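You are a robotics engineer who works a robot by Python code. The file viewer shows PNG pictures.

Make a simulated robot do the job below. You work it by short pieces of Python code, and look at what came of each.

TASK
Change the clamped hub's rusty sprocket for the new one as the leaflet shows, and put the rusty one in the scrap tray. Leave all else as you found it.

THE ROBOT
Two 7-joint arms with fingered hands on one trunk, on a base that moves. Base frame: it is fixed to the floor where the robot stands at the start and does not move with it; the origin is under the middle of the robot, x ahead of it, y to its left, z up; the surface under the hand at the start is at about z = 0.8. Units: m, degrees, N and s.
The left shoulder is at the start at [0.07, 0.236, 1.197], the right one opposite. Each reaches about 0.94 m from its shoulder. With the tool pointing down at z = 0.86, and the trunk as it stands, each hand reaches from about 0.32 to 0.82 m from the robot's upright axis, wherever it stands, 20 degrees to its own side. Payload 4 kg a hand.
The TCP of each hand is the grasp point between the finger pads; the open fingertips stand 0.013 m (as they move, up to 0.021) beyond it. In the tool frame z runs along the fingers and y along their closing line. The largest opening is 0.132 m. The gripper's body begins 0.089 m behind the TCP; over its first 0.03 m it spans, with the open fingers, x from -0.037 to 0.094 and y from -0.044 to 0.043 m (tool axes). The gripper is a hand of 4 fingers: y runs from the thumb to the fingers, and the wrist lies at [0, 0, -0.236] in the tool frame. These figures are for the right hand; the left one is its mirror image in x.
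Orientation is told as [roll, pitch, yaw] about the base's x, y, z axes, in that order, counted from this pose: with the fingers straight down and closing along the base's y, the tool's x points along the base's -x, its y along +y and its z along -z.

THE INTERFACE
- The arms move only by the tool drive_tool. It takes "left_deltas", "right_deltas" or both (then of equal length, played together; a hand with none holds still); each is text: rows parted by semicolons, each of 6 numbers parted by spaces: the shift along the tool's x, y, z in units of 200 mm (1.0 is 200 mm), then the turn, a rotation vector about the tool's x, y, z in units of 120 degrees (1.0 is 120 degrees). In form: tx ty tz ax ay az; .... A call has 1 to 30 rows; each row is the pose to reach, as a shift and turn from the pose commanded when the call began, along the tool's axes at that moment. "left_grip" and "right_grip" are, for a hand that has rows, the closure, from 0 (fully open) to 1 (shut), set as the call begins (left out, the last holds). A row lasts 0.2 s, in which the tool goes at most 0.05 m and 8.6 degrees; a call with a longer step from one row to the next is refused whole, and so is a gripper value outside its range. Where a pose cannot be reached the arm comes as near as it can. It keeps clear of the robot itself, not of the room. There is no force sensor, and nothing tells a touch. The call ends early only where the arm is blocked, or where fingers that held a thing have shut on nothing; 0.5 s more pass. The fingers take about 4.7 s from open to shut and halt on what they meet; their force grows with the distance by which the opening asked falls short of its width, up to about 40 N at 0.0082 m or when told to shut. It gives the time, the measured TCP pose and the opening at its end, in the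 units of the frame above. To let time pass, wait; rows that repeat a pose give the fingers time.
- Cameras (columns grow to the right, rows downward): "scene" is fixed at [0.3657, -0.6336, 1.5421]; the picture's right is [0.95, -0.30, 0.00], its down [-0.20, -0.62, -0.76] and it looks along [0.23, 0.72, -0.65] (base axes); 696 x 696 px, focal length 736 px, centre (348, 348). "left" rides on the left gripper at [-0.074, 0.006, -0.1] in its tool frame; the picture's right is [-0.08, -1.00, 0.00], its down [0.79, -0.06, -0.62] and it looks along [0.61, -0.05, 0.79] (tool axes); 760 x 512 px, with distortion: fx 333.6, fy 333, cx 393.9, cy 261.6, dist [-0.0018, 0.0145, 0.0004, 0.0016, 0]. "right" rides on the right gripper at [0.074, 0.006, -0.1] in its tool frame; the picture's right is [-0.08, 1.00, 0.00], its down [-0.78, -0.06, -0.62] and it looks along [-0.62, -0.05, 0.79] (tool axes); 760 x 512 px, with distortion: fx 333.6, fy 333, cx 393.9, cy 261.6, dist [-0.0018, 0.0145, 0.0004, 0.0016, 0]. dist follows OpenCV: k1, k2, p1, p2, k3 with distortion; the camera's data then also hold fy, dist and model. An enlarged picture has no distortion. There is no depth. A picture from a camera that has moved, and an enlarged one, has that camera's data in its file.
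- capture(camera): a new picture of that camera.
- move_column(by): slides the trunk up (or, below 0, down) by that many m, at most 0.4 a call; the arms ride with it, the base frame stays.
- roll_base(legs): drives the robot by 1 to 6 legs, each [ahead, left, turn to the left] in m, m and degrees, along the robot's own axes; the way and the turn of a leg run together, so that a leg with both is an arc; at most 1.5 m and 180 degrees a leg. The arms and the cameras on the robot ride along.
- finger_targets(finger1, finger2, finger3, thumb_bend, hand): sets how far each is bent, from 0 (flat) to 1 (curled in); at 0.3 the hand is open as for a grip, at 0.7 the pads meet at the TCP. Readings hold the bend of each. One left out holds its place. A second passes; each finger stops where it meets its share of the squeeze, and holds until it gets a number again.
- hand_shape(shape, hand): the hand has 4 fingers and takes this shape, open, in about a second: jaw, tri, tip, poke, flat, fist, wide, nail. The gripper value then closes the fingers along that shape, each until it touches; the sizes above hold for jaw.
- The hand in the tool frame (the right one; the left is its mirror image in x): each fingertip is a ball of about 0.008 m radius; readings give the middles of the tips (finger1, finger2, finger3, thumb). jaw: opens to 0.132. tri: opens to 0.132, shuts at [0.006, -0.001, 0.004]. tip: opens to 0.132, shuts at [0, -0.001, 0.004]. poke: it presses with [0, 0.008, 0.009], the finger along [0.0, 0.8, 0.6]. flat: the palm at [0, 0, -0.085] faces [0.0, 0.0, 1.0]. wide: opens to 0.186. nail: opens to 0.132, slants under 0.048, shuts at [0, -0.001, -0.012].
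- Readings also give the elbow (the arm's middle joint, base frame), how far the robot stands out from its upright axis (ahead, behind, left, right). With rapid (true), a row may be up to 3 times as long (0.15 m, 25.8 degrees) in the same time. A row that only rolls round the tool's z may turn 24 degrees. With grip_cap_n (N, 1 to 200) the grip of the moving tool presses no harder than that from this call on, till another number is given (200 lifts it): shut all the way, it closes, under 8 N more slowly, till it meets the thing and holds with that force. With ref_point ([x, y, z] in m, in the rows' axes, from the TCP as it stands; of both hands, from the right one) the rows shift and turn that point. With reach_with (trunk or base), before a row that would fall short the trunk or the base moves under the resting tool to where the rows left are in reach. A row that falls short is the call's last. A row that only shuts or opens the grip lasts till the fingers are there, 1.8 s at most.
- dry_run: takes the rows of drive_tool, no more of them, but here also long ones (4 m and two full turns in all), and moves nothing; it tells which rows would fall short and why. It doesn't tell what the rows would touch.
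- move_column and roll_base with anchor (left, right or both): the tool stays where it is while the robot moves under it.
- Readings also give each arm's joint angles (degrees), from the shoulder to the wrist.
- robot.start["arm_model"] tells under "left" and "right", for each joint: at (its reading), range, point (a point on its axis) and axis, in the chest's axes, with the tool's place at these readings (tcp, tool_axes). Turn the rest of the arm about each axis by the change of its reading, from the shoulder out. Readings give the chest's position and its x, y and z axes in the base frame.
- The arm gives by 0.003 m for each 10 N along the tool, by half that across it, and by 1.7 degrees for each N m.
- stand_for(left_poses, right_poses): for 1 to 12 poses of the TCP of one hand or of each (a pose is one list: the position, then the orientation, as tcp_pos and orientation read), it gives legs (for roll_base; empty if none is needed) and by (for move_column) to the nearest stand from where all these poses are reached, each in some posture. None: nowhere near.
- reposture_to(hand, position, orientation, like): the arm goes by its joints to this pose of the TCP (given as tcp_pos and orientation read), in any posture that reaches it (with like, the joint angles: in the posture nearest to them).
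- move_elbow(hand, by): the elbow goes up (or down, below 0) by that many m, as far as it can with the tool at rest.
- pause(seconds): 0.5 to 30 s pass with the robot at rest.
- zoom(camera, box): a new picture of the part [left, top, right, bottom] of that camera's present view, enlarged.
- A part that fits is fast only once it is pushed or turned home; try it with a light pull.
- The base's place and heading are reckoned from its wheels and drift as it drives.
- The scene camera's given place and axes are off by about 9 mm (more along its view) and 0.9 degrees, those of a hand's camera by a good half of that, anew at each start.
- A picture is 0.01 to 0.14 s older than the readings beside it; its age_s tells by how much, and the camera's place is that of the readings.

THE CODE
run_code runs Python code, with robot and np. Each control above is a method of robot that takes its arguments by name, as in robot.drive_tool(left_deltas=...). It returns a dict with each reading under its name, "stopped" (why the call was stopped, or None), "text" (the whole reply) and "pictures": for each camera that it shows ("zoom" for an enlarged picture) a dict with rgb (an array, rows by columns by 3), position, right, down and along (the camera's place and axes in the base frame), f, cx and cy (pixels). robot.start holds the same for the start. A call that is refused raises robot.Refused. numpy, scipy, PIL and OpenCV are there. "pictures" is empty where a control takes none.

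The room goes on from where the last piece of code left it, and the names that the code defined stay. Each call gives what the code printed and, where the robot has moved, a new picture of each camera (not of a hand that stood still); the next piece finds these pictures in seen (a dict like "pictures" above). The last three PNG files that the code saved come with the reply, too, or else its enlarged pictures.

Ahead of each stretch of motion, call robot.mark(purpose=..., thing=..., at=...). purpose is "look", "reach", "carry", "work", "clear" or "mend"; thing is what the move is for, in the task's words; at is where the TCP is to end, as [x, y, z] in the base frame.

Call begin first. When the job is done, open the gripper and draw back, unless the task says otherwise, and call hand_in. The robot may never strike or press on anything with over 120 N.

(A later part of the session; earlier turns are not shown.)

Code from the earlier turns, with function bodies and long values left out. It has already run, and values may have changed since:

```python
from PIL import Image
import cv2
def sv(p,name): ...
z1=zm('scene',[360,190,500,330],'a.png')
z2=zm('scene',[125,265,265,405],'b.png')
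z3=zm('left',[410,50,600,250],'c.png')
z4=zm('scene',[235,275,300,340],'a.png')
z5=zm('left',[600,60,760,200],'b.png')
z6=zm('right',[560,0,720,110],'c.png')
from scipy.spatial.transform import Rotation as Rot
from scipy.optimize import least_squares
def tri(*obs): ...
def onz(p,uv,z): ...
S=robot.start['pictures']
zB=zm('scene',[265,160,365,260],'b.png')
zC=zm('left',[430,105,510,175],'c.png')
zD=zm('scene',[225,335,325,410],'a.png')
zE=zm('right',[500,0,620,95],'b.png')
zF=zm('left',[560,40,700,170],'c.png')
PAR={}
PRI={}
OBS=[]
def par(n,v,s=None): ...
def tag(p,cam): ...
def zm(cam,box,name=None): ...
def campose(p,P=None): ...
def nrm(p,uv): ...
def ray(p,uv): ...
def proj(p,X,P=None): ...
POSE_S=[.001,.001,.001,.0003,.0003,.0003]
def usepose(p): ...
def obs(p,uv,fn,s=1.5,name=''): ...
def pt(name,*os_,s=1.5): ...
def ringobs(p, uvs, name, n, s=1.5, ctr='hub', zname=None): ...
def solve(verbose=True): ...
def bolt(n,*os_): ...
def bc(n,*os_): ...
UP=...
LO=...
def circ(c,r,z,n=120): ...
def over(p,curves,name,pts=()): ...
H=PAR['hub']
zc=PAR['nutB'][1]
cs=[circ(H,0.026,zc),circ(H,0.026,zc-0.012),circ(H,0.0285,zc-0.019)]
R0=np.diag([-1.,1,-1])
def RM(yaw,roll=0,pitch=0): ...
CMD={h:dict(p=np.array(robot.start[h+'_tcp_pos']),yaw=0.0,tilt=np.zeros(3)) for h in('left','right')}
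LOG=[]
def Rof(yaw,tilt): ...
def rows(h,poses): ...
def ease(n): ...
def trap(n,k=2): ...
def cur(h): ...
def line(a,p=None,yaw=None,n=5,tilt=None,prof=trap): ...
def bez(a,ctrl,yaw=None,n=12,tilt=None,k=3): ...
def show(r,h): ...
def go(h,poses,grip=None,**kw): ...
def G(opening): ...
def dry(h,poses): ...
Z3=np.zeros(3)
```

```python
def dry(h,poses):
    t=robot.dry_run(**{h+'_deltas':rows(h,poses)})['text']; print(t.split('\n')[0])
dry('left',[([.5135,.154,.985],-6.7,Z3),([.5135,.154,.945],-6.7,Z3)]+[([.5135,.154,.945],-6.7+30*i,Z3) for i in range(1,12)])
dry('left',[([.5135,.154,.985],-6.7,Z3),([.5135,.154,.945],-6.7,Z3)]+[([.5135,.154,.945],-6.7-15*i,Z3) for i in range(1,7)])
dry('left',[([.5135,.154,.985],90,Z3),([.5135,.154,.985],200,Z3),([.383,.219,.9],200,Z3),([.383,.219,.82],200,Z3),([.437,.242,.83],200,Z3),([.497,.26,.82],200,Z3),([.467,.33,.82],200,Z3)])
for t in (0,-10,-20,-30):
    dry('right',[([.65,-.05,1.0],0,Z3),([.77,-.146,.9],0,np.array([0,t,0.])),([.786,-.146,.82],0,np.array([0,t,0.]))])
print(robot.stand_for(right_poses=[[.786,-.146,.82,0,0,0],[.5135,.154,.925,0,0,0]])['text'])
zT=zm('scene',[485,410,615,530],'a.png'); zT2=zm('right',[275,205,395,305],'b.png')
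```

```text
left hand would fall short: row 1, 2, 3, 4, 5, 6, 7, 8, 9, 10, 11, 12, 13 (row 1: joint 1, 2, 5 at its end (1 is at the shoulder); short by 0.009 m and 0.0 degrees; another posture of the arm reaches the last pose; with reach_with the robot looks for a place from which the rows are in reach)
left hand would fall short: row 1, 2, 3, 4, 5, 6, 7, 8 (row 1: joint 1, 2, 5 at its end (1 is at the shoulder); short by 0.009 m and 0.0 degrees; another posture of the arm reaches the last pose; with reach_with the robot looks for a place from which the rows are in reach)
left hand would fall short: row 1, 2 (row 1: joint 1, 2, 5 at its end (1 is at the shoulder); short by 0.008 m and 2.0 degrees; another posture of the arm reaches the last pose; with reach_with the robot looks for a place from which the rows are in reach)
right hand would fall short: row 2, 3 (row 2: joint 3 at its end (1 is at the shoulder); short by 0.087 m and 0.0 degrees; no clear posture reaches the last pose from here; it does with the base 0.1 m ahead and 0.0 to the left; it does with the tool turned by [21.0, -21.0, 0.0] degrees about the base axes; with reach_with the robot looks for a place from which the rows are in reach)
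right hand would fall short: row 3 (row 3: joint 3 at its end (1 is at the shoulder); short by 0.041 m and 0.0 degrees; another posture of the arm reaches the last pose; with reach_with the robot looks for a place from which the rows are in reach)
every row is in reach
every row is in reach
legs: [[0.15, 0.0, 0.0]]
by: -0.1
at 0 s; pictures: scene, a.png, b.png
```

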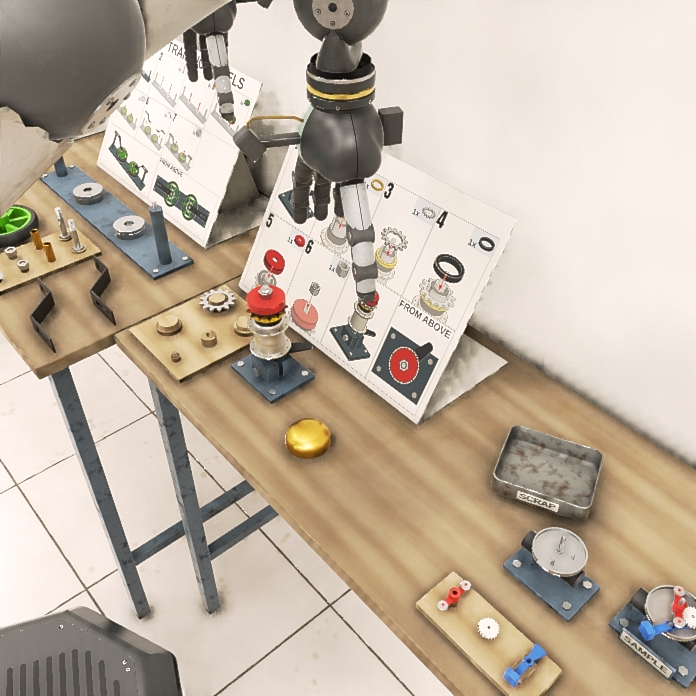

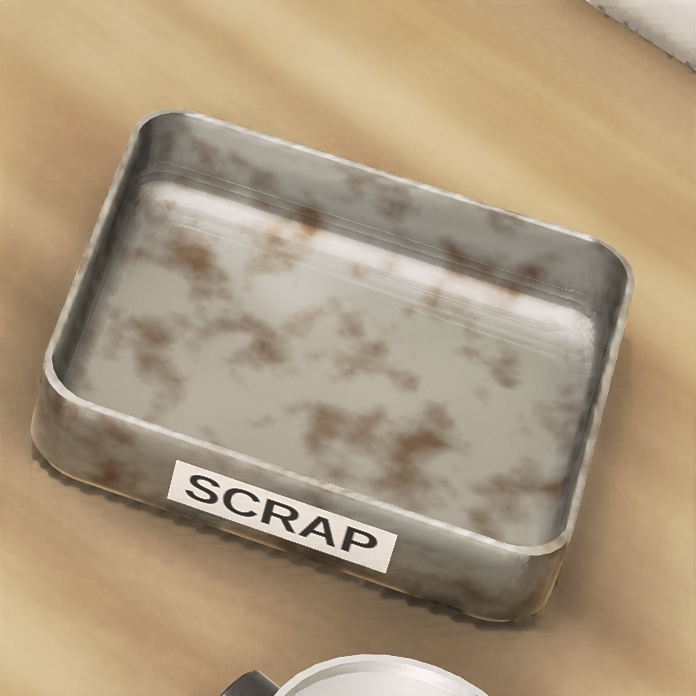

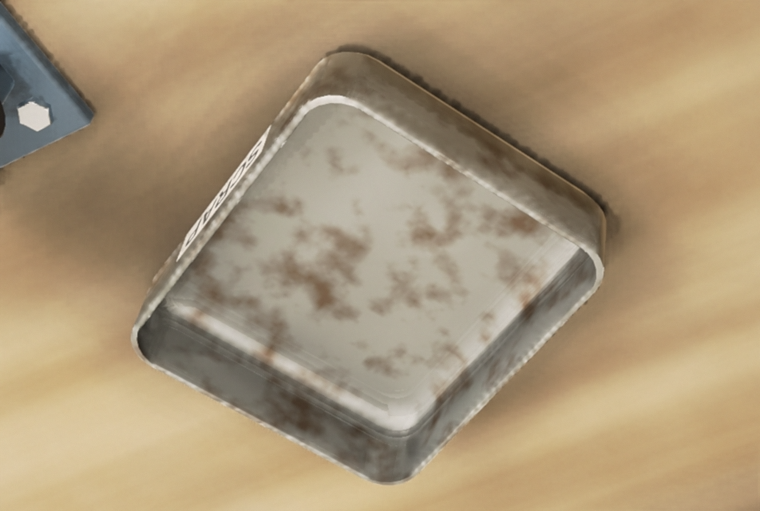

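```python
AM=robot.start['arm_model']
def fk(h,q,pts=False):
    m=AM[h]; R=np.eye(3); t=np.zeros(3); P=[]
    for i in range(7):
        a=np.array(m['axis'][i]); a=a/np.linalg.norm(a); p=np.array(m['point'][i]); P.append(R@p+t)
        Ri=cv2.Rodrigues(a*np.radians(q[i]-m['at'][i]))[0]
        t=R@(p-Ri@p)+t; R=R@Ri
    out=(R@np.array(m['tcp'])+t, R@np.array(m['tool_axes']).T)
    return out+(np.array(P),) if pts else out
CH=np.array(robot.start['chest position']); CA=np.array(robot.start['chest axes']).T
def ik(h,p,yaw,q0,dz=0,tilt=Z3,w=0.002):
    rg=np.array(AM[h]['range']); pc=CA.T@(np.array(p)-CH-[0,0,dz]); Rc=CA.T@Rof(yaw,tilt)
    def f(q):
        t,R=fk(h,q); u=(q-rg.mean(1))/(np.ptp(rg,axis=1)/2)
        return np.r_[(t-pc)*10,Rot.from_matrix(R@Rc.T).as_rotvec()*3,w*u[:6]**4*10]
    r=least_squares(f,np.clip(q0,rg[:,0]+.01,rg[:,1]-.01),bounds=(rg[:,0],rg[:,1]))
    q=r.x; t,R,P=fk(h,q,True)
    return q.round(0),round(float(np.linalg.norm(t-pc)),4),(CA@P[3]+CH+[0,0,dz]).round(2)
for dz in (0,0.1,0.15,0.2,0.25):
    print('dz',dz)
    for p in ([.5135,.154,1.0],[.5135,.154,.925],[.383,.219,.82],[.467,.33,.82]):
        print('  ',p,*ik('left',p,120,np.array([-50,140,14,92,-65,50,0.]),dz),' | ',*ik('left',p,120,np.array([90,40,-90,92,-65,50,0.]),dz))
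    print('   R',*ik('right',[.5135,.154,.925],30,np.array(AM['right']['at']),dz),*ik('right',[.786,-.146,.82],0,np.array(AM['right']['at']),dz,np.array([0,-20,0.])))
```

```text
dz 0
   [0.5135, 0.154, 1.0] [-65. 147.  76. 104. -84.  20.  10.] 0.003 [0.35 0.4  1.32]  |  [ 129.   27. -124.  106.  -67.   29.   15.] 0.0 [0.33 0.37 1.39]
   [0.5135, 0.154, 0.925] [-66. 147.  65. 108. -71.  15.  13.] 0.0074 [0.36 0.4  1.31]  |  [ 119.   28. -123.  106.  -66.   19.   15.] 0.0 [0.36 0.38 1.33]
   [0.383, 0.219, 0.82] [-62. 142.  40. 131. -52.  -3.  22.] 0.0 [0.33 0.43 1.31]  |  [ 104.   47. -121.  130.  -68.   -6.   19.] 0.0 [0.32 0.47 1.24]
   [0.467, 0.33, 0.82] [-57. 135.  28. 113. -48.   8.  -2.] 0.0 [0.3  0.47 1.32]  |  [ 104.   58. -121.  111.  -70.    0.   -9.] 0.0 [0.28 0.51 1.23]
   R [ 113.  -19. -117.   66.  -66.   33.   57.] 0.0 [ 0.37 -0.1   1.31] [  85.    6. -101.   32.  -62.   -2.   28.] 0.0 [ 0.42 -0.24  1.16]
dz 0.1
   [0.5135, 0.154, 1.0] [-66. 147.  60. 109. -67.  14.  13.] 0.0112 [0.36 0.4  1.41]  |  [ 115.   29. -122.  106.  -66.   16.   14.] 0.0 [0.37 0.38 1.42]
   [0.5135, 0.154, 0.925] [-66. 147.  48. 111. -52.   8.  14.] 0.0308 [0.36 0.4  1.4 ]  |  [ 103.   29. -120.  102.  -65.    7.   12.] 0.0 [0.38 0.38 1.35]
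   [0.383, 0.219, 0.82] [-66. 147.  23. 126. -31.  -9.  15.] 0.0318 [0.35 0.41 1.39]  |  [  83.   47. -115.  119.  -65.  -19.    9.] 0.0 [0.32 0.47 1.25]
   [0.467, 0.33, 0.82] [-66. 147.  14. 107. -25.   5.   3.] 0.008 [0.35 0.42 1.39]  |  [  82.   56. -110.  101.  -65.   -9.  -16.] 0.0 [0.29 0.51 1.26]
   R [  97.  -20. -116.   59.  -68.   20.   52.] 0.0 [ 0.39 -0.09  1.32] [  78.   -5. -138.   18.  -41.   24.   49.] 0.0002 [ 0.4  -0.19  1.2 ]
dz 0.15
   [0.5135, 0.154, 1.0] [-66. 147.  52. 110. -57.  10.  14.] 0.0228 [0.36 0.4  1.45]  |  [ 107.   29. -121.  104.  -65.    9.   13.] 0.0 [0.38 0.38 1.42]
   [0.5135, 0.154, 0.925] [-66. 147.  40. 112. -42.   5.  13.] 0.0516 [0.36 0.41 1.45]  |  [  95.   29. -118.   98.  -64.    1.    9.] 0.0 [0.39 0.38 1.36]
   [0.383, 0.219, 0.82] [-66. 147.  16. 124. -23. -10.  10.] 0.0688 [0.35 0.42 1.44]  |  [  72.   46. -110.  112.  -63.  -24.    3.] 0.0 [0.32 0.47 1.26]
   [0.467, 0.33, 0.82] [-66. 147.   9. 108. -18.   2.   2.] 0.0483 [0.35 0.42 1.44]  |  [  72.   54. -104.   95.  -62.  -13.  -21.] 0.0 [0.29 0.5  1.27]
   R [  89.  -21. -115.   53.  -69.   13.   47.] 0.0 [ 0.38 -0.08  1.33] [  71.   -7. -147.   13.  -32.   27.   56.] 0.0092 [ 0.39 -0.18  1.21]
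dz 0.2
   [0.5135, 0.154, 1.0] [-66. 147.  44. 112. -47.   6.  13.] 0.0404 [0.36 0.41 1.5 ]  |  [  99.   29. -119.  100.  -65.    4.   10.] 0.0 [0.39 0.38 1.43]
   [0.5135, 0.154, 0.925] [-66. 147.  33. 113. -34.   2.  11.] 0.0792 [0.36 0.41 1.5 ]  |  [  87.   28. -115.   92.  -64.   -4.    4.] 0.0 [0.39 0.37 1.37]
   [0.383, 0.219, 0.82] [-66. 147.  12. 123. -17.  -9.   7.] 0.1109 [0.35 0.42 1.49]  |  [  61.   45. -103.  104.  -61.  -28.   -6.] 0.0 [0.3  0.46 1.26]
   [0.467, 0.33, 0.82] [-66. 147.   5. 109. -13.   0.   1.] 0.093 [0.35 0.42 1.49]  |  [ 62.  51. -98.  87. -59. -16. -27.] 0.0 [0.28 0.49 1.28]
   R [  80.  -23. -113.   43.  -70.    7.   39.] 0.0001 [ 0.37 -0.07  1.33] [  67.   -6. -147.   12.  -28.   23.   57.] 0.0251 [ 0.38 -0.18  1.24]
dz 0.25
   [0.5135, 0.154, 1.0] [-66. 147.  36. 112. -38.   3.  12.] 0.0646 [0.36 0.41 1.55]  |  [  91.   28. -116.   95.  -64.   -2.    7.] 0.0 [0.39 0.37 1.44]
   [0.5135, 0.154, 0.925] [-66. 147.  27. 113. -28.   0.  10.] 0.1128 [0.35 0.41 1.54]  |  [  78.   27. -111.   86.  -63.   -9.   -1.] 0.0 [0.38 0.37 1.37]
   [0.383, 0.219, 0.82] [-66. 147.   8. 123. -14.  -9.   5.] 0.1557 [0.35 0.42 1.54]  |  [ 50.  43. -95.  96. -58. -31. -15.] 0.0 [0.28 0.45 1.27]
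   [0.467, 0.33, 0.82] [-66. 147.   3. 110. -10.  -1.   0.] 0.1398 [0.35 0.42 1.54]  |  [ 53.  47. -91.  78. -56. -18. -34.] 0.0 [0.28 0.47 1.29]
   R [ 41. -22. -33.  40. -55. -82. -27.] 0.0 [ 0.3  -0.09  1.23] [  62.   -5. -147.   11.  -23.   19.   58.] 0.0453 [ 0.36 -0.19  1.26]
at 0 s; pictures: none, as the robot has not moved
```

```python
q0=np.array(AM['left']['at'])
for tgt in ([.5135,.154,1.0],[.49,.2,1.06],[.47,.25,1.1]):
    q1=ik('left',tgt,-6.7,np.array([120,30,-120,100,-65,30,-110.]))[0]; print(tgt,q1)
    for s in np.linspace(0,1,11):
        t,R,P=fk('left',q0+(q1-q0)*s,True)
        print('  ',round(s,1),(CA@t+CH).round(3),'z axis',(CA@R)[:,2].round(2),'wrist',(CA@P[5]+CH).round(2),'elbow',(CA@P[3]+CH).round(2))
print('leaf2 BR',tri((S['scene'],(206,247)),(S['left'],(315,117))))
print('leaf BL',tri((S['scene'],(238,287)),(S['left'],(432,96))))
print('leaf TR',tri((S['scene'],(517,218)),(S['right'],(505,418))))
print('leaf2 TR',onz(S['scene'],(262,82),1.07))
```

```text
[0.5135, 0.154, 1.0] [ 129.   27. -124.  106.  -67.   29. -112.]
   0.0 [0.513 0.424 1.122] z axis [ 0.  0. -1.] wrist [0.51 0.42 1.36] elbow [0.21 0.42 1.46]
   0.1 [0.465 0.513 1.124] z axis [ 0.12 -0.11 -0.99] wrist [0.44 0.54 1.36] elbow [0.13 0.48 1.44]
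   0.2 [0.425 0.55  1.083] z axis [ 0.21 -0.26 -0.94] wrist [0.38 0.61 1.31] elbow [0.07 0.53 1.38]
   0.3 [0.416 0.532 1.022] z axis [ 0.25 -0.43 -0.87] wrist [0.36 0.63 1.23] elbow [0.05 0.57 1.31]
   0.4 [0.434 0.469 0.971] z axis [ 0.24 -0.59 -0.77] wrist [0.38 0.61 1.15] elbow [0.07 0.58 1.24]
   0.5 [0.464 0.377 0.944] z axis [ 0.16 -0.71 -0.69] wrist [0.43 0.54 1.11] elbow [0.12 0.58 1.18]
   0.6 [0.487 0.277 0.943] z axis [ 0.03 -0.75 -0.66] wrist [0.48 0.45 1.1 ] elbow [0.19 0.56 1.16]
   0.7 [0.494 0.19  0.954] z axis [-0.1  -0.7  -0.71] wrist [0.52 0.35 1.12] elbow [0.26 0.53 1.18]
   0.8 [0.491 0.136 0.964] z axis [-0.17 -0.54 -0.82] wrist [0.53 0.26 1.16] elbow [0.31 0.48 1.23]
   0.9 [0.494 0.123 0.974] z axis [-0.14 -0.3  -0.94] wrist [0.53 0.19 1.2 ] elbow [0.34 0.43 1.3 ]
   1.0 [0.514 0.154 0.999] z axis [-0.  0. -1.] wrist [0.51 0.15 1.24] elbow [0.33 0.37 1.39]
[0.49, 0.2, 1.06] [ 140.   33. -128.  110.  -70.   36. -117.]
   0.0 [0.513 0.424 1.122] z axis [ 0.  0. -1.] wrist [0.51 0.42 1.36] elbow [0.21 0.42 1.46]
   0.1 [0.461 0.511 1.131] z axis [ 0.12 -0.11 -0.99] wrist [0.43 0.54 1.36] elbow [0.12 0.48 1.44]
   0.2 [0.419 0.546 1.096] z axis [ 0.21 -0.26 -0.94] wrist [0.37 0.61 1.32] elbow [0.07 0.53 1.39]
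   0.3 [0.408 0.528 1.042] z axis [ 0.26 -0.44 -0.86] wrist [0.35 0.63 1.25] elbow [0.04 0.56 1.32]
   0.4 [0.426 0.468 0.998] z axis [ 0.25 -0.61 -0.76] wrist [0.37 0.61 1.18] elbow [0.06 0.58 1.25]
   0.5 [0.454 0.38  0.979] z axis [ 0.16 -0.72 -0.67] wrist [0.42 0.55 1.14] elbow [0.1  0.58 1.2 ]
   0.6 [0.474 0.287 0.983] z axis [ 0.03 -0.76 -0.65] wrist [0.47 0.47 1.14] elbow [0.17 0.57 1.18]
   0.7 [0.479 0.211 0.997] z axis [-0.1 -0.7 -0.7] wrist [0.5  0.38 1.16] elbow [0.23 0.54 1.2 ]
   0.8 [0.476 0.167 1.01 ] z axis [-0.17 -0.54 -0.82] wrist [0.52 0.29 1.2 ] elbow [0.28 0.5  1.26]
   0.9 [0.477 0.164 1.025] z axis [-0.13 -0.3  -0.95] wrist [0.51 0.23 1.25] elbow [0.3  0.46 1.34]
   1.0 [0.49  0.203 1.057] z axis [-0.01  0.   -1.  ] wrist [0.49 0.2  1.29] elbow [0.28 0.4  1.42]
[0.47, 0.25, 1.1] [ 149.   38. -132.  112.  -74.   40. -124.]
   0.0 [0.513 0.424 1.122] z axis [ 0.  0. -1.] wrist [0.51 0.42 1.36] elbow [0.21 0.42 1.46]
   0.1 [0.458 0.511 1.137] z axis [ 0.12 -0.11 -0.99] wrist [0.43 0.54 1.37] elbow [0.12 0.48 1.44]
   0.2 [0.413 0.546 1.107] z axis [ 0.22 -0.26 -0.94] wrist [0.36 0.61 1.33] elbow [0.06 0.52 1.39]
   0.3 [0.399 0.53  1.056] z axis [ 0.27 -0.44 -0.86] wrist [0.34 0.63 1.26] elbow [0.03 0.56 1.32]
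   0.4 [0.415 0.472 1.016] z axis [ 0.26 -0.61 -0.75] wrist [0.35 0.62 1.19] elbow [0.04 0.58 1.25]
   0.5 [0.442 0.389 1.   ] z axis [ 0.17 -0.72 -0.67] wrist [0.4  0.56 1.16] elbow [0.09 0.58 1.21]
   0.6 [0.462 0.303 1.006] z axis [ 0.04 -0.76 -0.65] wrist [0.45 0.48 1.16] elbow [0.15 0.57 1.19]
   0.7 [0.467 0.235 1.022] z axis [-0.09 -0.7  -0.71] wrist [0.49 0.4  1.19] elbow [0.21 0.55 1.22]
   0.8 [0.465 0.199 1.039] z axis [-0.15 -0.53 -0.83] wrist [0.5  0.32 1.24] elbow [0.26 0.52 1.28]
   0.9 [0.465 0.204 1.06 ] z axis [-0.11 -0.29 -0.95] wrist [0.49 0.27 1.28] elbow [0.27 0.48 1.35]
   1.0 [0.471 0.248 1.099] z axis [ 0. -0. -1.] wrist [0.47 0.25 1.33] elbow [0.24 0.43 1.43]
leaf2 BR (array([0.4785, 0.5123, 0.8052]), [0.001, 0.001])
leaf BL (array([0.5096, 0.3779, 0.8022]), [0.0002, 0.0002])
leaf TR (array([0.8202, 0.0576, 1.0611]), [0.0012, 0.0012])
leaf2 TR [0.6157 0.5662 1.07  ]
at 0 s; pictures: none, as the robot has not moved
```

```python
tgt=[.475,.195,1.045]
q1=ik('left',tgt,-6.7,np.array([120,30,-120,100,-65,30,-110.]))[0]; print(q1)
robot.mark(purpose='reach',thing='axle nut of the clamped hub',at=[.5135,.154,.947])
try:
    r=robot.reposture_to(hand='left',position=tgt,orientation=[0,0,-6.7],like=[float(v) for v in q1])
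    CMD['left']=dict(p=np.array(tgt),yaw=-6.7,tilt=np.zeros(3)); print(r['text'])
except robot.Refused as e: print('refused',e)
```

```text
[ 139.   34. -126.  114.  -69.   33. -113.]
refused it found no way there; nothing moved
at 0 s; pictures: scene
```

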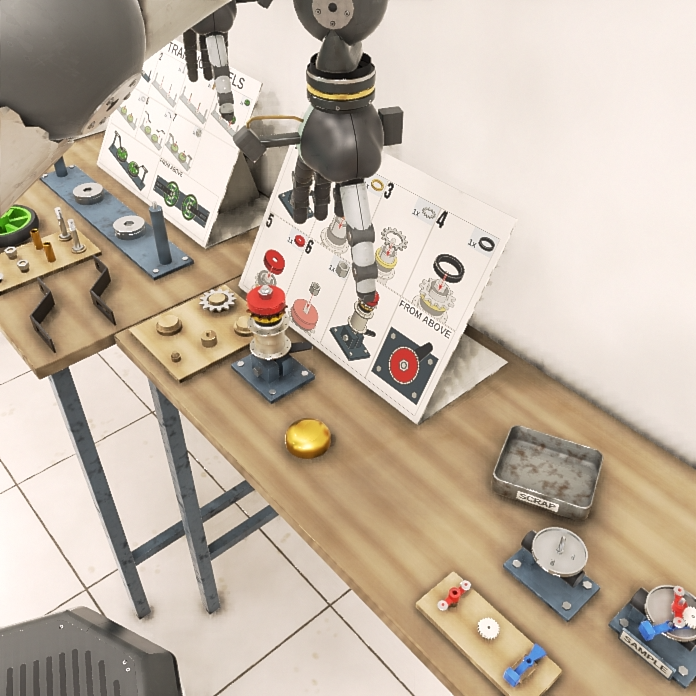

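```python
def handpts(h='left'):
    sx=-1 if h=='left' else 1
    return np.array([[x,y,z] for x in(-.035,.035) for y in(-.085,0,.085) for z in(.013,-.06)]+[[sx*.1,y,-.09] for y in(-.03,.03)])
HP=handpts()
nL=np.array([0.923,0.385]); 
def leafclear(X):
    d=(np.array([0.5096,0.3779])-X[:,:2])@nL + (np.minimum(X[:,2],1.065)-0.802)*0.62
    return np.where(X[:,2]>1.065,np.hypot(np.maximum(d,0),X[:,2]-1.065),d*0.85)
def hubclear(X):
    return np.hypot(np.maximum(np.linalg.norm(X[:,:2]-H,axis=1)-0.03,0),np.maximum(X[:,2]-0.958,0))
def evalpath(q1):
    T=[];lc=9;hc=9;zl=9
    for s in np.linspace(0,1,31):
        t,R=fk('left',q0+(q1-q0)*s); t=CA@t+CH; X=HP@(CA@R).T+t; T.append(t)
        lc=min(lc,leafclear(X[X[:,1]<0.5]).min() if (X[:,1]<0.5).any() else 9); hc=min(hc,hubclear(X).min()); zl=min(zl,X[:,2].min())
    T=np.array(T); d=(T[-1]-T[0]); L=np.linalg.norm(d); d/=L
    s=np.clip((T-T[0])@d,0,L); dev=np.linalg.norm(T-T[0]-s[:,None]*d,axis=1).max()
    return np.round([min(T[0,2],T[-1,2])-T[:,2].min(),dev,lc,hc,zl],3)
for tgt in ([.5135,.154,1.0],[.45,.154,1.0],[.42,.154,1.0],[.40,.154,.97],[.42,.12,1.0],[.42,.2,.97],[.40,.25,.95],[.38,.3,.93],[.45,.1,1.02],[.5,.1,1.03]):
    for tl in (0,-20):
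        q1=ik('left',tgt,-6.7,np.array([120,30,-120,100,-65,30,-110.]),tilt=np.array([tl,0,0.]))[0]; print(tgt,tl,q1,evalpath(q1))
```

```text
[0.5135, 0.154, 1.0] 0 [ 129.   27. -124.  106.  -67.   29. -112.] [0.058 0.177 0.03  0.    0.864]
[0.5135, 0.154, 1.0] -20 [ 120.   46. -113.  109.  -63.   28. -119.] [0.042 0.174 0.039 0.015 0.887]
[0.45, 0.154, 1.0] 0 [ 132.   32. -121.  120.  -67.   27. -103.] [0.036 0.164 0.064 0.004 0.89 ]
[0.45, 0.154, 1.0] -20 [ 121.   53. -110.  123.  -64.   25. -112.] [0.026 0.167 0.077 0.022 0.904]
[0.42, 0.154, 1.0] 0 [ 133.   34. -120.  126.  -67.   26.  -98.] [0.026 0.161 0.077 0.015 0.897]
[0.42, 0.154, 1.0] -20 [ 122.   56. -109.  129.  -64.   24. -108.] [0.02  0.165 0.093 0.033 0.912]
[0.4, 0.154, 0.97] 0 [ 129.   35. -119.  131.  -66.   21.  -95.] [0.011 0.166 0.08  0.025 0.884]
[0.4, 0.154, 0.97] -20 [ 117.   58. -108.  133.  -64.   18. -107.] [0.011 0.175 0.094 0.032 0.893]
[0.42, 0.12, 1.0] 0 [ 132.   29. -118.  125.  -65.   27.  -94.] [0.021 0.154 0.073 0.017 0.9  ]
[0.42, 0.12, 1.0] -20 [ 120.   50. -107.  129.  -62.   22. -103.] [0.019 0.158 0.086 0.025 0.909]
[0.42, 0.2, 0.97] 0 [ 131.   42. -123.  128.  -69.   21. -105.] [0.025 0.179 0.078 0.028 0.878]
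[0.42, 0.2, 0.97] -20 [ 119.   63. -111.  128.  -67.   21. -118.] [0.015 0.187 0.09  0.038 0.892]
[0.4, 0.25, 0.95] 0 [ 131.   51. -126.  133.  -72.   16. -111.] [0.022 0.192 0.09  0.033 0.866]
[0.4, 0.25, 0.95] -20 [ 118.   72. -112.  130.  -71.   20. -126.] [0.009 0.202 0.103 0.054 0.882]
[0.38, 0.3, 0.93] 0 [ 131.   62. -129.  135.  -76.   12. -119.] [0.021 0.203 0.1   0.073 0.854]
[0.38, 0.3, 0.93] -20 [ 114.   82. -110.  129.  -76.   19. -137.] [0.004 0.215 0.11  0.097 0.872]
[0.45, 0.1, 1.02] 0 [ 133.   24. -118.  117.  -64.   31.  -97.] [0.035 0.148 0.059 0.    0.905]
[0.45, 0.1, 1.02] -20 [ 122.   45. -108.  122.  -61.   26. -103.] [0.031 0.152 0.072 0.003 0.915]
[0.5, 0.1, 1.03] 0 [ 133.   20. -122.  106.  -65.   34. -105.] [0.06  0.157 0.036 0.    0.889]
[0.5, 0.1, 1.03] -20 [ 122.   40. -111.  110.  -61.   29. -110.] [0.048 0.159 0.043 0.002 0.902]
at 0 s; pictures: none, as the robot has not moved
```

```python
tgt=[.39,.19,1.0]
q1=ik('left',tgt,-6.7,np.array([120,30,-120,100,-65,30,-110.]))[0]; print(q1,evalpath(q1))
robot.mark(purpose='reach',thing='axle nut of the clamped hub',at=tgt)
try:
    r=robot.reposture_to(hand='left',position=tgt,orientation=[0,0,-6.7],like=[float(v) for v in q1])
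    CMD['left']=dict(p=np.array(tgt),yaw=-6.7,tilt=np.zeros(3)); print(r['text'])
except robot.Refused as e: print('refused',e)
```

```text
[ 136.   42. -120.  134.  -69.   25.  -99.] [0.021 0.163 0.099 0.043 0.909]
time: 7.0
left_tcp_pos: [0.3913, 0.1901, 1.0001]
left_orientation: [-0.3, 0.2, -6.8]
left_opening: 0.132
left_shape: jaw
left_bend: [0.3, 0.3, 0.3, 0.3]
left_fingertips: [[-0.0228, 0.0741, 0.0046], [0.0001, 0.0744, 0.0047], [0.0229, 0.0741, 0.0051], [-0.0004, -0.0757, 0.0035]]
left_joint angles: [137.0, 41.7, -121.1, 134.4, -67.9, 25.8, -98.6]
left_elbow: [0.2689, 0.448, 1.3915]
right_tcp_pos: [0.5588, -0.0332, 1.13]
right_orientation: [-0.1, 0.2, 0.1]
right_opening: 0.1317
right_shape: jaw
right_bend: [0.3, 0.3, 0.3, 0.3]
right_fingertips: [[0.023, 0.0737, 0.0043], [0.0004, 0.0743, 0.0052], [-0.022, 0.0732, 0.0046], [0.001, -0.075, 0.0048]]
right_joint angles: [132.4, 4.3, -115.6, 74.1, -83.5, 46.0, 62.6]
right_elbow: [0.3383, -0.2377, 1.4207]
trunk travel left (down, up): [-0.676, 0.264]
robot x, y, heading: [0.0002, 0.0007, 0.1]
stands out: [0.613, 0.288, 0.527, 0.311]
chest position: [0.0045, 0.0007, 1.1974]
chest axes: [[1.0, 0.0, -0.0035], [0.0, 1.0, -0.0009], [0.0035, 0.0009, 1.0]]
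at 7 s; pictures: scene, left
```

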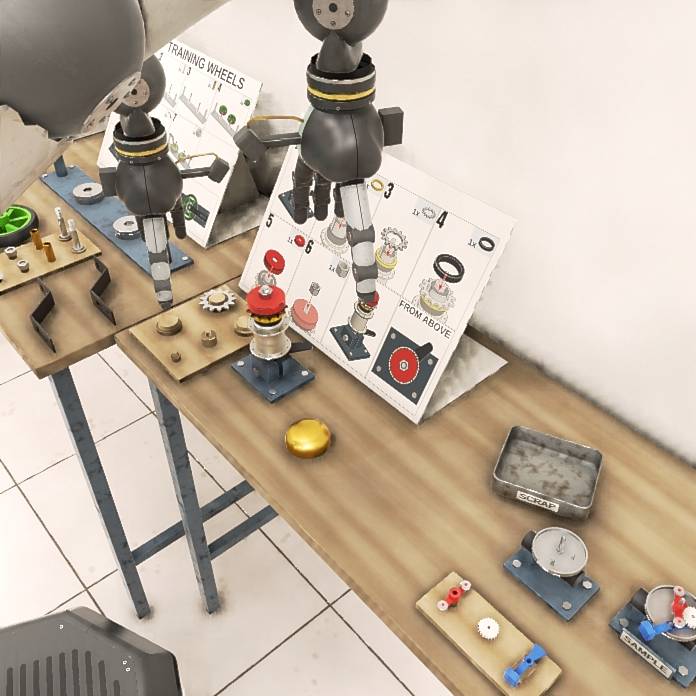

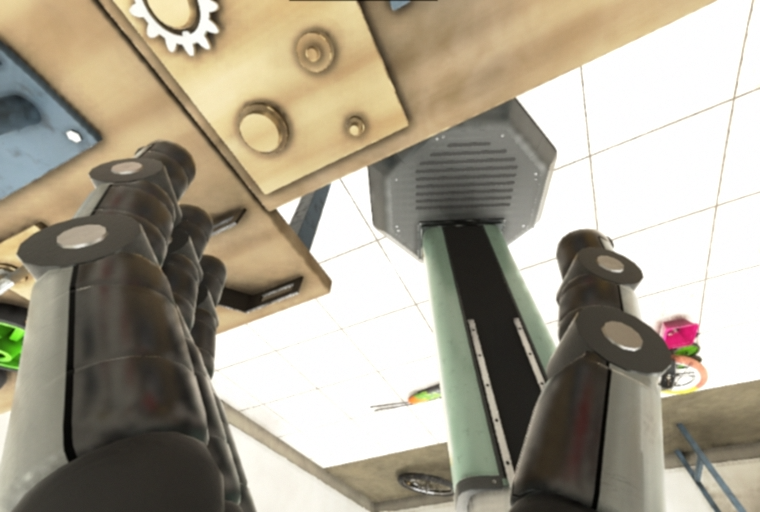

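```python
y1=zm('left',[220,10,420,200],'a.png')
y2=zm('left',[280,20,400,150],'b.png')
y3=zm('left',[110,0,240,80],'c.png')
print({k:v for k,v in y1.items() if k!='rgb'})
for n in('pegA','pegC','pegN'): print(n,proj(y1,PAR[n]),proj(y2,PAR[n]))
dry('left',[([.5135,.154,.985],-6.7,Z3),([.5135,.154,.945],-6.7,Z3)]+[([.5135,.154,.945],-6.7+30*i,Z3) for i in range(1,12)])
dry('left',[([.5135,.154,.985],-6.7,Z3),([.5135,.154,.945],-6.7,Z3)]+[([.5135,.154,.945],-6.7-15*i,Z3) for i in range(1,7)])
```

```text
{'position': array([0.4632, 0.1868, 1.0995]), 'right': array([-0.0407, -0.9992,  0.003 ]), 'down': array([-0.7843,  0.0338,  0.6194]), 'along': array([-0.619 ,  0.0228, -0.7851]), 'f': 898.8, 'cx': 579.4, 'cy': 677.2, 'age_s': 0.107, 'cam': 'left', 'pid': 'pose_left_0.4632_0.1868_1.0995_-0.6190_0.0228_-0.7851'}
pegA [[222.4559 330.3404]] [[ 70.807  444.0546]]
pegC [[362.3017 116.753 ]] [[275.3167 131.7055]]
pegN [[475.196  318.9466]] [[440.4126 427.3923]]
left hand would fall short: row 12, 13 (row 12: joint 5, 7 at its end (1 is at the shoulder); short by 0.001 m and 12.0 degrees; another posture of the arm reaches the last pose; with reach_with the robot looks for a place from which the rows are in reach)
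left hand would fall short: row 7, 8 (row 7: joint 3, 7 at its end (1 is at the shoulder); short by 0.001 m and 4.0 degrees; another posture of the arm reaches the last pose; with reach_with the robot looks for a place from which the rows are in reach)
at 7 s; pictures: scene, a.png, b.png, c.png
```

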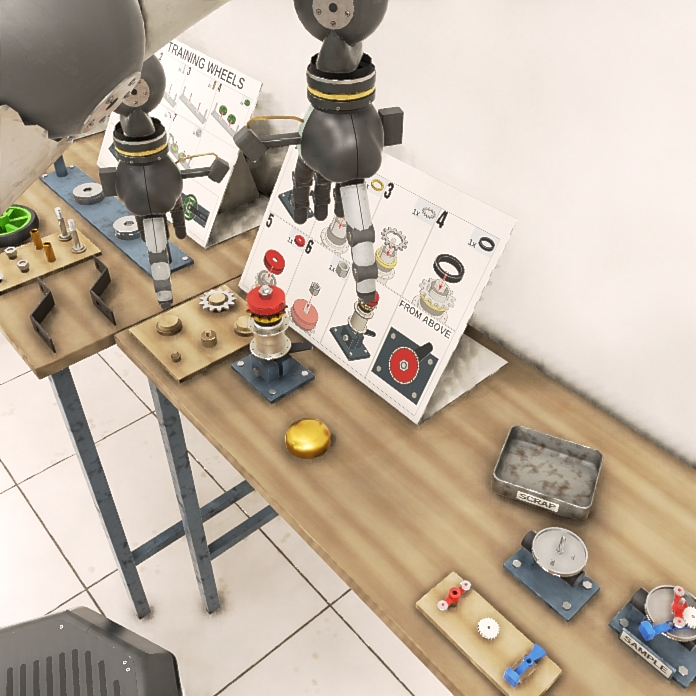

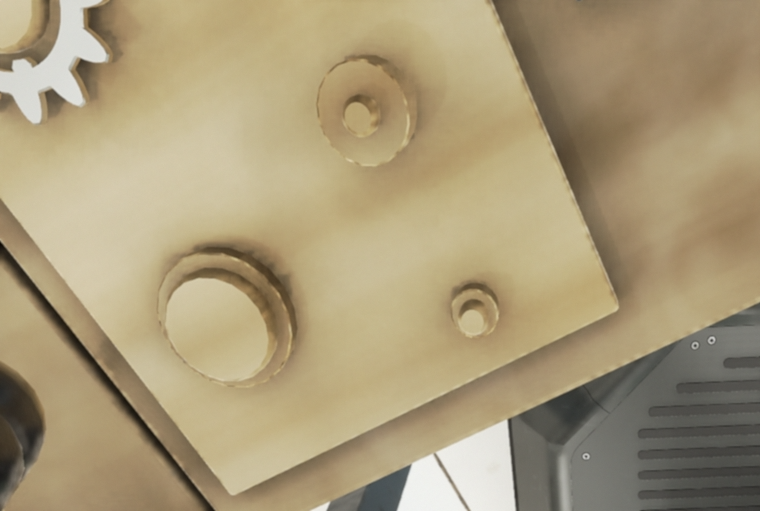

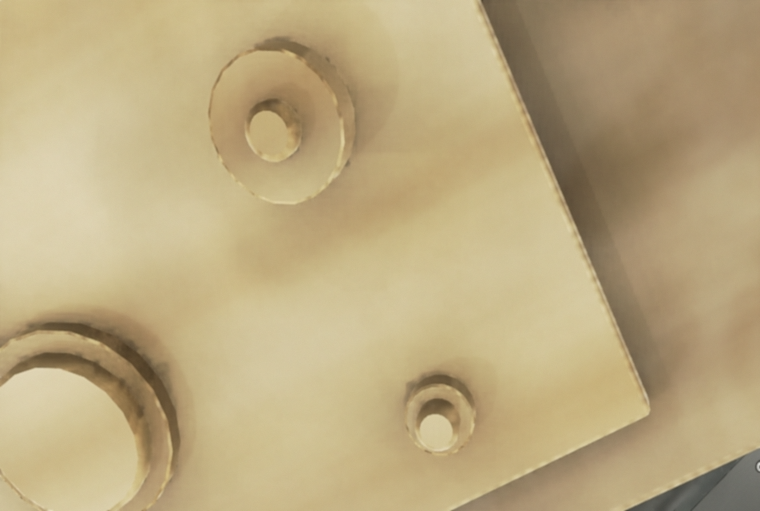

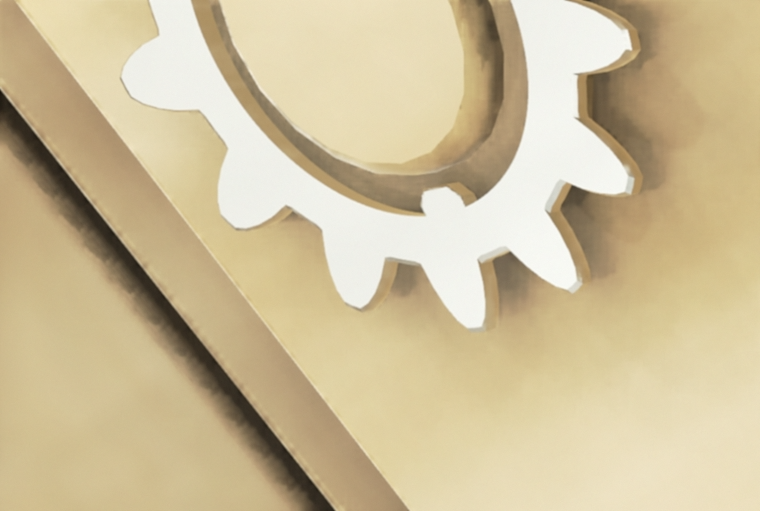

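```python
pt('pegA',(y1,(217,329)));pt('pegC',(y2,(267,130)));pt('pegN',(y2,(436,432)));bc('c1',(y1,(232,495)));bc('c2',(y2,(651,412)))
solve(False); print(PAR['hub'],PAR['ztop'],PAR['cam_left'])
H=PAR['hub'].copy()
robot.mark(purpose='reach',thing='axle nut of the clamped hub',at=[H[0],H[1],.975])
r=robot.hand_shape(shape='nail',hand='left'); show(r,'left')
r=go('left',bez(cur('left'),[[H[0]-.02,H[1],1.005],[H[0],H[1],1.0],[H[0],H[1],.975]],n=16),G(0.030))
```

```text
[0.5139 0.1539] [0.959] [ 0.0047  0.0048  0.0049  0.0003  0.0014 -0.0029]
left t 7.9 stop None cmd [0.39 0.19 1.  ] -6.7 tcp [0.39, 0.1903, 1.0002] [-0.2, 0.3, -6.9] open 0.1321
   tips [[-0.0234, 0.0991, -0.0102], [0.0001, 0.0744, 0.0047], [0.0233, 0.0993, -0.0094], [0.0002, -0.0754, 0.0037]] bend [0.03, 0.3, 0.03, 0.25] q [137.0, 41.6, -121.0, 134.4, -67.9, 25.9, -98.4]
left t 11.4 stop None cmd [0.5139 0.1539 0.975 ] -6.7 tcp [0.5121, 0.1534, 0.9762] [-0.2, 0.2, -6.8] open 0.0294
   tips [[-0.0228, 0.1022, -0.012], [0.0002, 0.022, -0.0112], [0.0229, 0.1032, -0.0124], [-0.0009, -0.0242, -0.0111]] bend [0.01, 0.66, 0.01, 0.5] q [126.8, 27.5, -124.4, 107.5, -65.2, 26.2, -110.9]
at 11 s; pictures: scene, left
```

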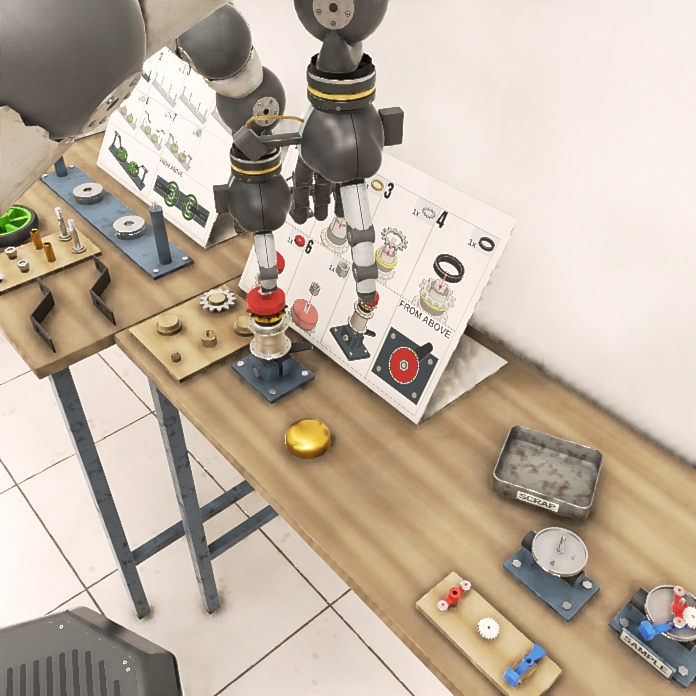

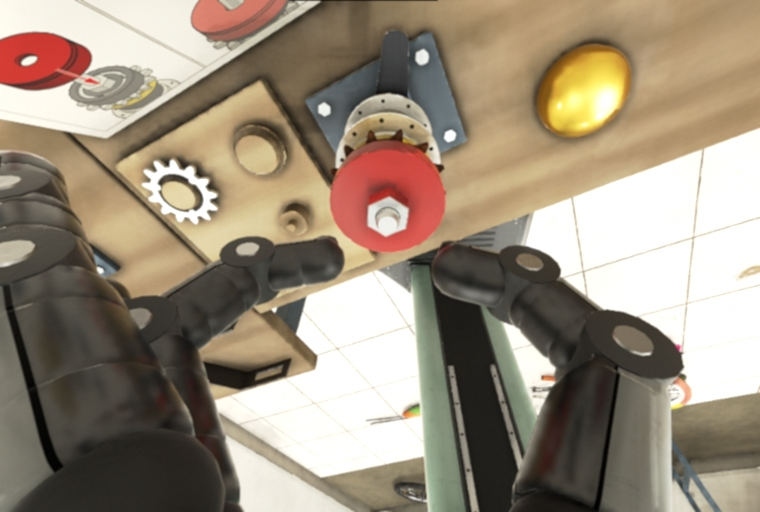

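```python
w1=zm('left',[290,130,490,310],'a.png')
w2=zm('left',[300,30,480,170],'b.png')
w3=zm('right',[620,0,760,95],'c.png')
print({k:v for k,v in w1.items() if k!='rgb'})
def ringpts(name,n,ctr='hub'):
    r,z,ph=PAR[name]; a=ph+np.arange(n)*2*np.pi/n
    return np.c_[PAR[ctr][0]+r*np.cos(a),PAR[ctr][1]+r*np.sin(a),np.full(n,z)]
print(proj(w1,ringpts('nutT',6)).round(0))
for n in('bFL','bFR','bNR'): print(n,proj(w2,np.r_[PAR[n],PAR['zbolt']]))
```

```text
{'position': array([0.5868, 0.1509, 1.0739]), 'right': array([-0.0408, -0.9991,  0.0029]), 'down': array([-0.7851,  0.0339,  0.6184]), 'along': array([-0.618 ,  0.023 , -0.7859]), 'f': 944.3, 'cx': 391.5, 'cy': 373.4, 'age_s': 0.117, 'cam': 'left', 'pid': 'pose_left_0.5868_0.1509_1.0739_-0.6180_0.0230_-0.7859'}
[[327. 223.]
 [324. 280.]
 [377. 310.]
 [434. 287.]
 [442. 231.]
 [387. 197.]]
bFL [[147.6596 294.0081]]
bFR [[500.9723 103.2647]]
bNR [[603.916  391.1254]]
at 11 s; pictures: a.png, b.png, c.png
```

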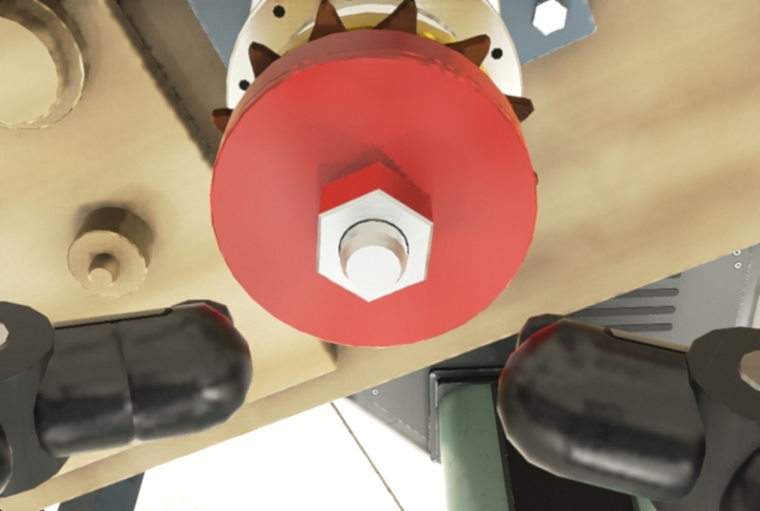

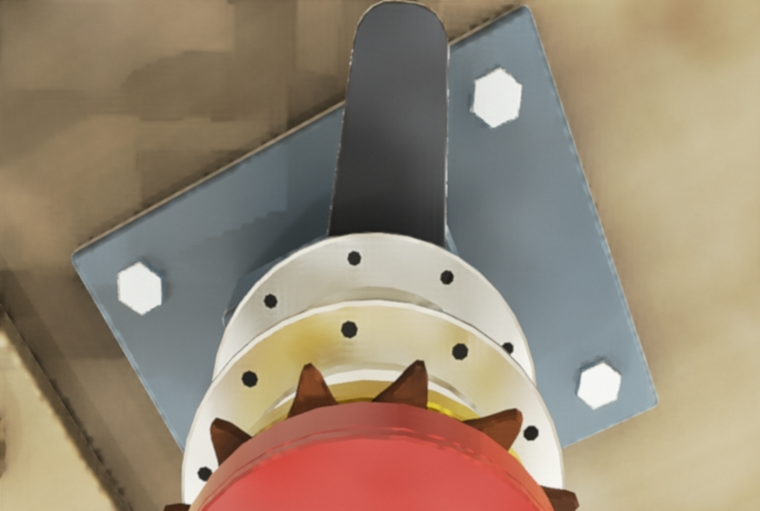

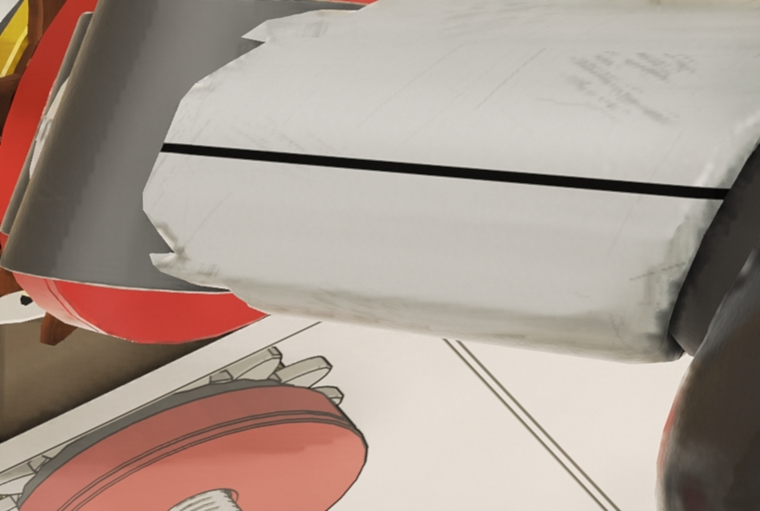

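```python
w4=zm('left',[110,70,330,250],'a.png')
w5=zm('left',[125,150,235,232],'b.png')
w6=zm('scene',[225,245,305,325],'c.png')
```

```text
at 11 s; pictures: a.png, b.png, c.png
```

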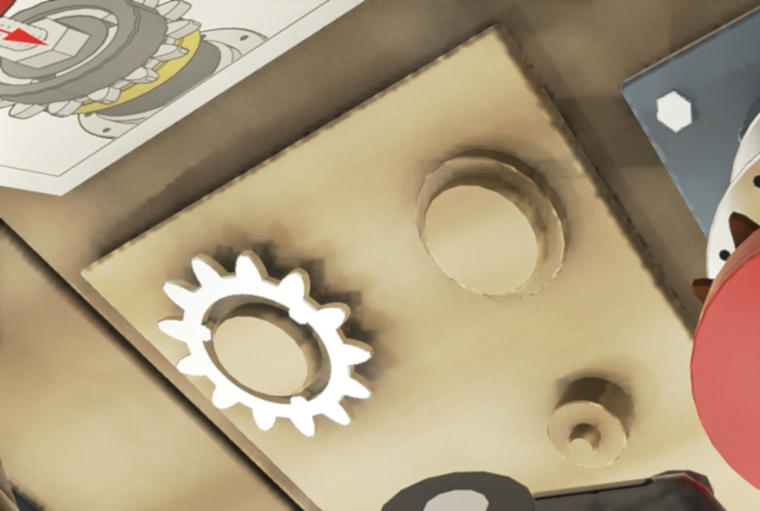

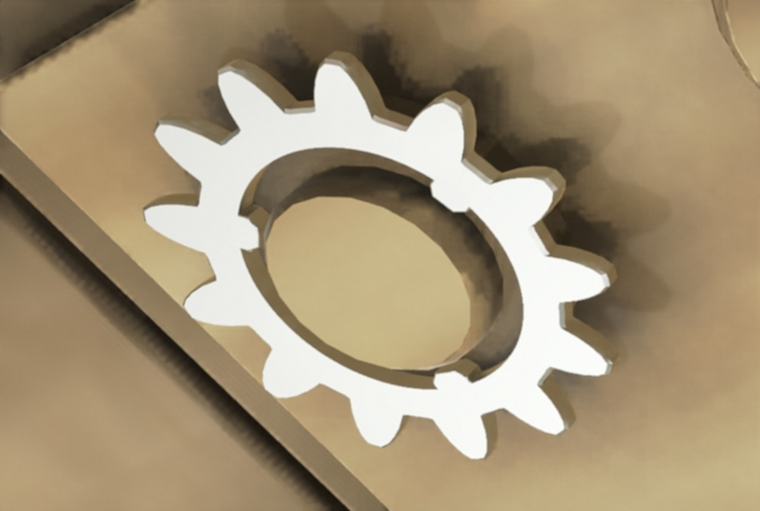

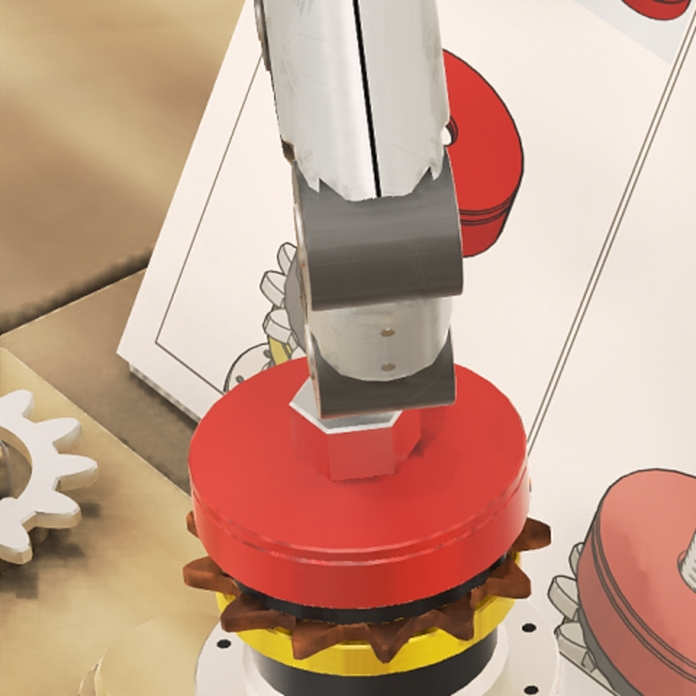

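```python
ringobs(w1,[(319,215),(316,271),(369,302),(426,279),(434,222),(379,189)],'nutT',6,1.5)
ringobs(w1,[(323,185),(380,160),(431,194)],'nutB',6,2)
obs(w1,(373,268),lambda P:np.r_[P['hub'],P['ztop']],2,'axle')
bolt('bFL',(w2,(140,288)));bolt('bFR',(w2,(497,98)));bolt('bNR',(w2,(599,385)))
ringobs(w2,[(204,473),(250,379),(349,329),(460,351),(531,433)],'upf',10,1.2)
ringobs(w2,[(270,301),(354,258),(447,277)],'lof',10,1.2)
pt('pegC',(w1,(100,278)),(w4,(582,446)));pt('pegS',(w5,(365,283)),s=3);bc('c3',(w4,(81,271)));bc('c4',(w4,(497,25)),(z3,(521,56)))
pt('pegB',(w4,(481,238)),(z3,(466,179)),s=2)
solve()
w7=zm('left',[285,225,365,295],'a.png'); w8=zm('left',[420,230,510,315],'b.png')
```

```text
cam_scene [-0.0037  0.0123  0.0048  0.0001 -0.0017  0.0012] +- [0.0022 0.0022 0.0018 0.0029 0.0029 0.0034]
cam_left [ 0.0062  0.0048  0.0027  0.0011  0.0015 -0.0028] +- [0.0014 0.0015 0.0016 0.0022 0.0025 0.0024]
cam_right [ 0.004   0.002  -0.0032  0.0009 -0.0002  0.0069] +- [0.0017 0.0031 0.0033 0.0022 0.0023 0.0026]
hub [0.5148 0.154 ] +- [0.0022 0.0021]
ztop [0.9587] +- [0.0027]
zbolt [0.8118] +- [0.0028]
pose_left_0.5903_0.4315_ [-0.0001 -0.0004 -0.0002 -0.0001 -0.      0.    ] +- [0.0009 0.0009 0.0009 0.0003 0.0003 0.0003]
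pose_right_0.4850_-0.027 [ 0.0001  0.0001 -0.0001  0.     -0.      0.    ] +- [0.001  0.001  0.001  0.0003 0.0003 0.0003]
bNL [0.4731 0.1787] +- [0.0023 0.0022]
bFL [0.5267 0.2013] +- [0.0023 0.0022]
bNR [0.5032 0.1068] +- [0.0022 0.0021]
bFR [0.5569 0.1294] +- [0.0023 0.0022]
pegS [0.4687 0.3299 0.8256] +- [0.0023 0.0022 0.0028]
pegA [0.3852 0.2951 0.8255] +- [0.0023 0.0022 0.0029]
pegC [0.4383 0.2415 0.8323] +- [0.0023 0.0021 0.0028]
pegN [0.3842 0.2187 0.8246] +- [0.0022 0.0021 0.0028]
zboard [0.8097] +- [0.0028]
c1 [0.3244 0.3123] +- [0.0024 0.0023]
c2 [0.3822 0.1742] +- [0.0023 0.0022]
c3 [0.4901 0.3811] +- [0.0024 0.0024]
upf [0.0256 0.8998 0.0804] +- [0.0001 0.0027 0.0027]
lof [0.0256 0.8578 0.0836] +- [0.0001 0.0027 0.0034]
nutT [0.0098 0.9532 0.9222] +- [0.0001 0.0027 0.0068]
nutB [0.0098 0.9442 0.9116] +- [0.0001 0.0027 0.0098]
pose_left_0.4632_0.1868_ [ 0.0008 -0.0001 -0.0001 -0.     -0.0002 -0.    ] +- [0.001  0.0009 0.001  0.0003 0.0003 0.0003]
pose_left_0.5868_0.1509_ [-0.0004  0.0008  0.0004  0.0002  0.0003 -0.    ] +- [0.0009 0.0009 0.0009 0.0003 0.0003 0.0003]
c4 [0.5476 0.2429] +- [0.0024 0.0023]
pegB [0.4999 0.2561 0.8247] +- [0.0023 0.0022 0.003 ]
[('axle:scene', 1.4), ('axle:left', 0.8), ('axle:right', 0.5), ('bNL:scene', 0.2), ('bNL:left', 0.3), ('bFL:left', 0.2), ('bNR:scene', 0.5), ('bNR:right', 0.3), ('bFR:scene', 0.5), ('bFR:right', 0.3), ('pegS:scene', 0.4), ('pegS:left', 0.2), ('pegA:scene', 0.5), ('pegA:left', 0.4), ('pegC:scene', 0.5), ('pegC:left', 0.6), ('pegN:scene', 0.7), ('pegN:left', 1.1), ('c1:scene', 0.2), ('c1:left', 0.5), ('c2:scene', 0.7), ('c2:left', 0.3), ('c3:scene', 0.4), ('c3:left', 0.4), ('upf:scene', 0.3), ('upf:left', 0.3), ('upf:right', 1.0), ('lof:scene', 0.3), ('lof:left', 0.3), ('lof:right', 0.3), ('nutT:scene', 0.9),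 ('nutT:right', 0.6), ('nutT:left', 0.8), ('nutB:scene', 0.5), ('nutB:right', 0.7), ('nutB:left', 1.2), ('pegA:left', 0.3), ('pegC:left', 0.3), ('pegN:left', 0.8), ('c1:left', 0.3), ('c2:left', 0.5), ('nutT:left', 0.3), ('nutB:left', 0.6), ('axle:left', 0.4), ('bFL:left', 0.1), ('bFR:left', 0.5), ('bNR:left', 0.3), ('upf:left', 0.5), ('lof:left', 0.2), ('pegC:left', 1.0), ('pegC:left', 0.6), ('pegS:left', 0.4), ('c3:left', 0.2), ('c4:left', 0.5), ('c4:left', 0.8), ('pegB:left', 0.2), ('pegB:left', 0.4)]
at 11 s; pictures: a.png, b.png
```

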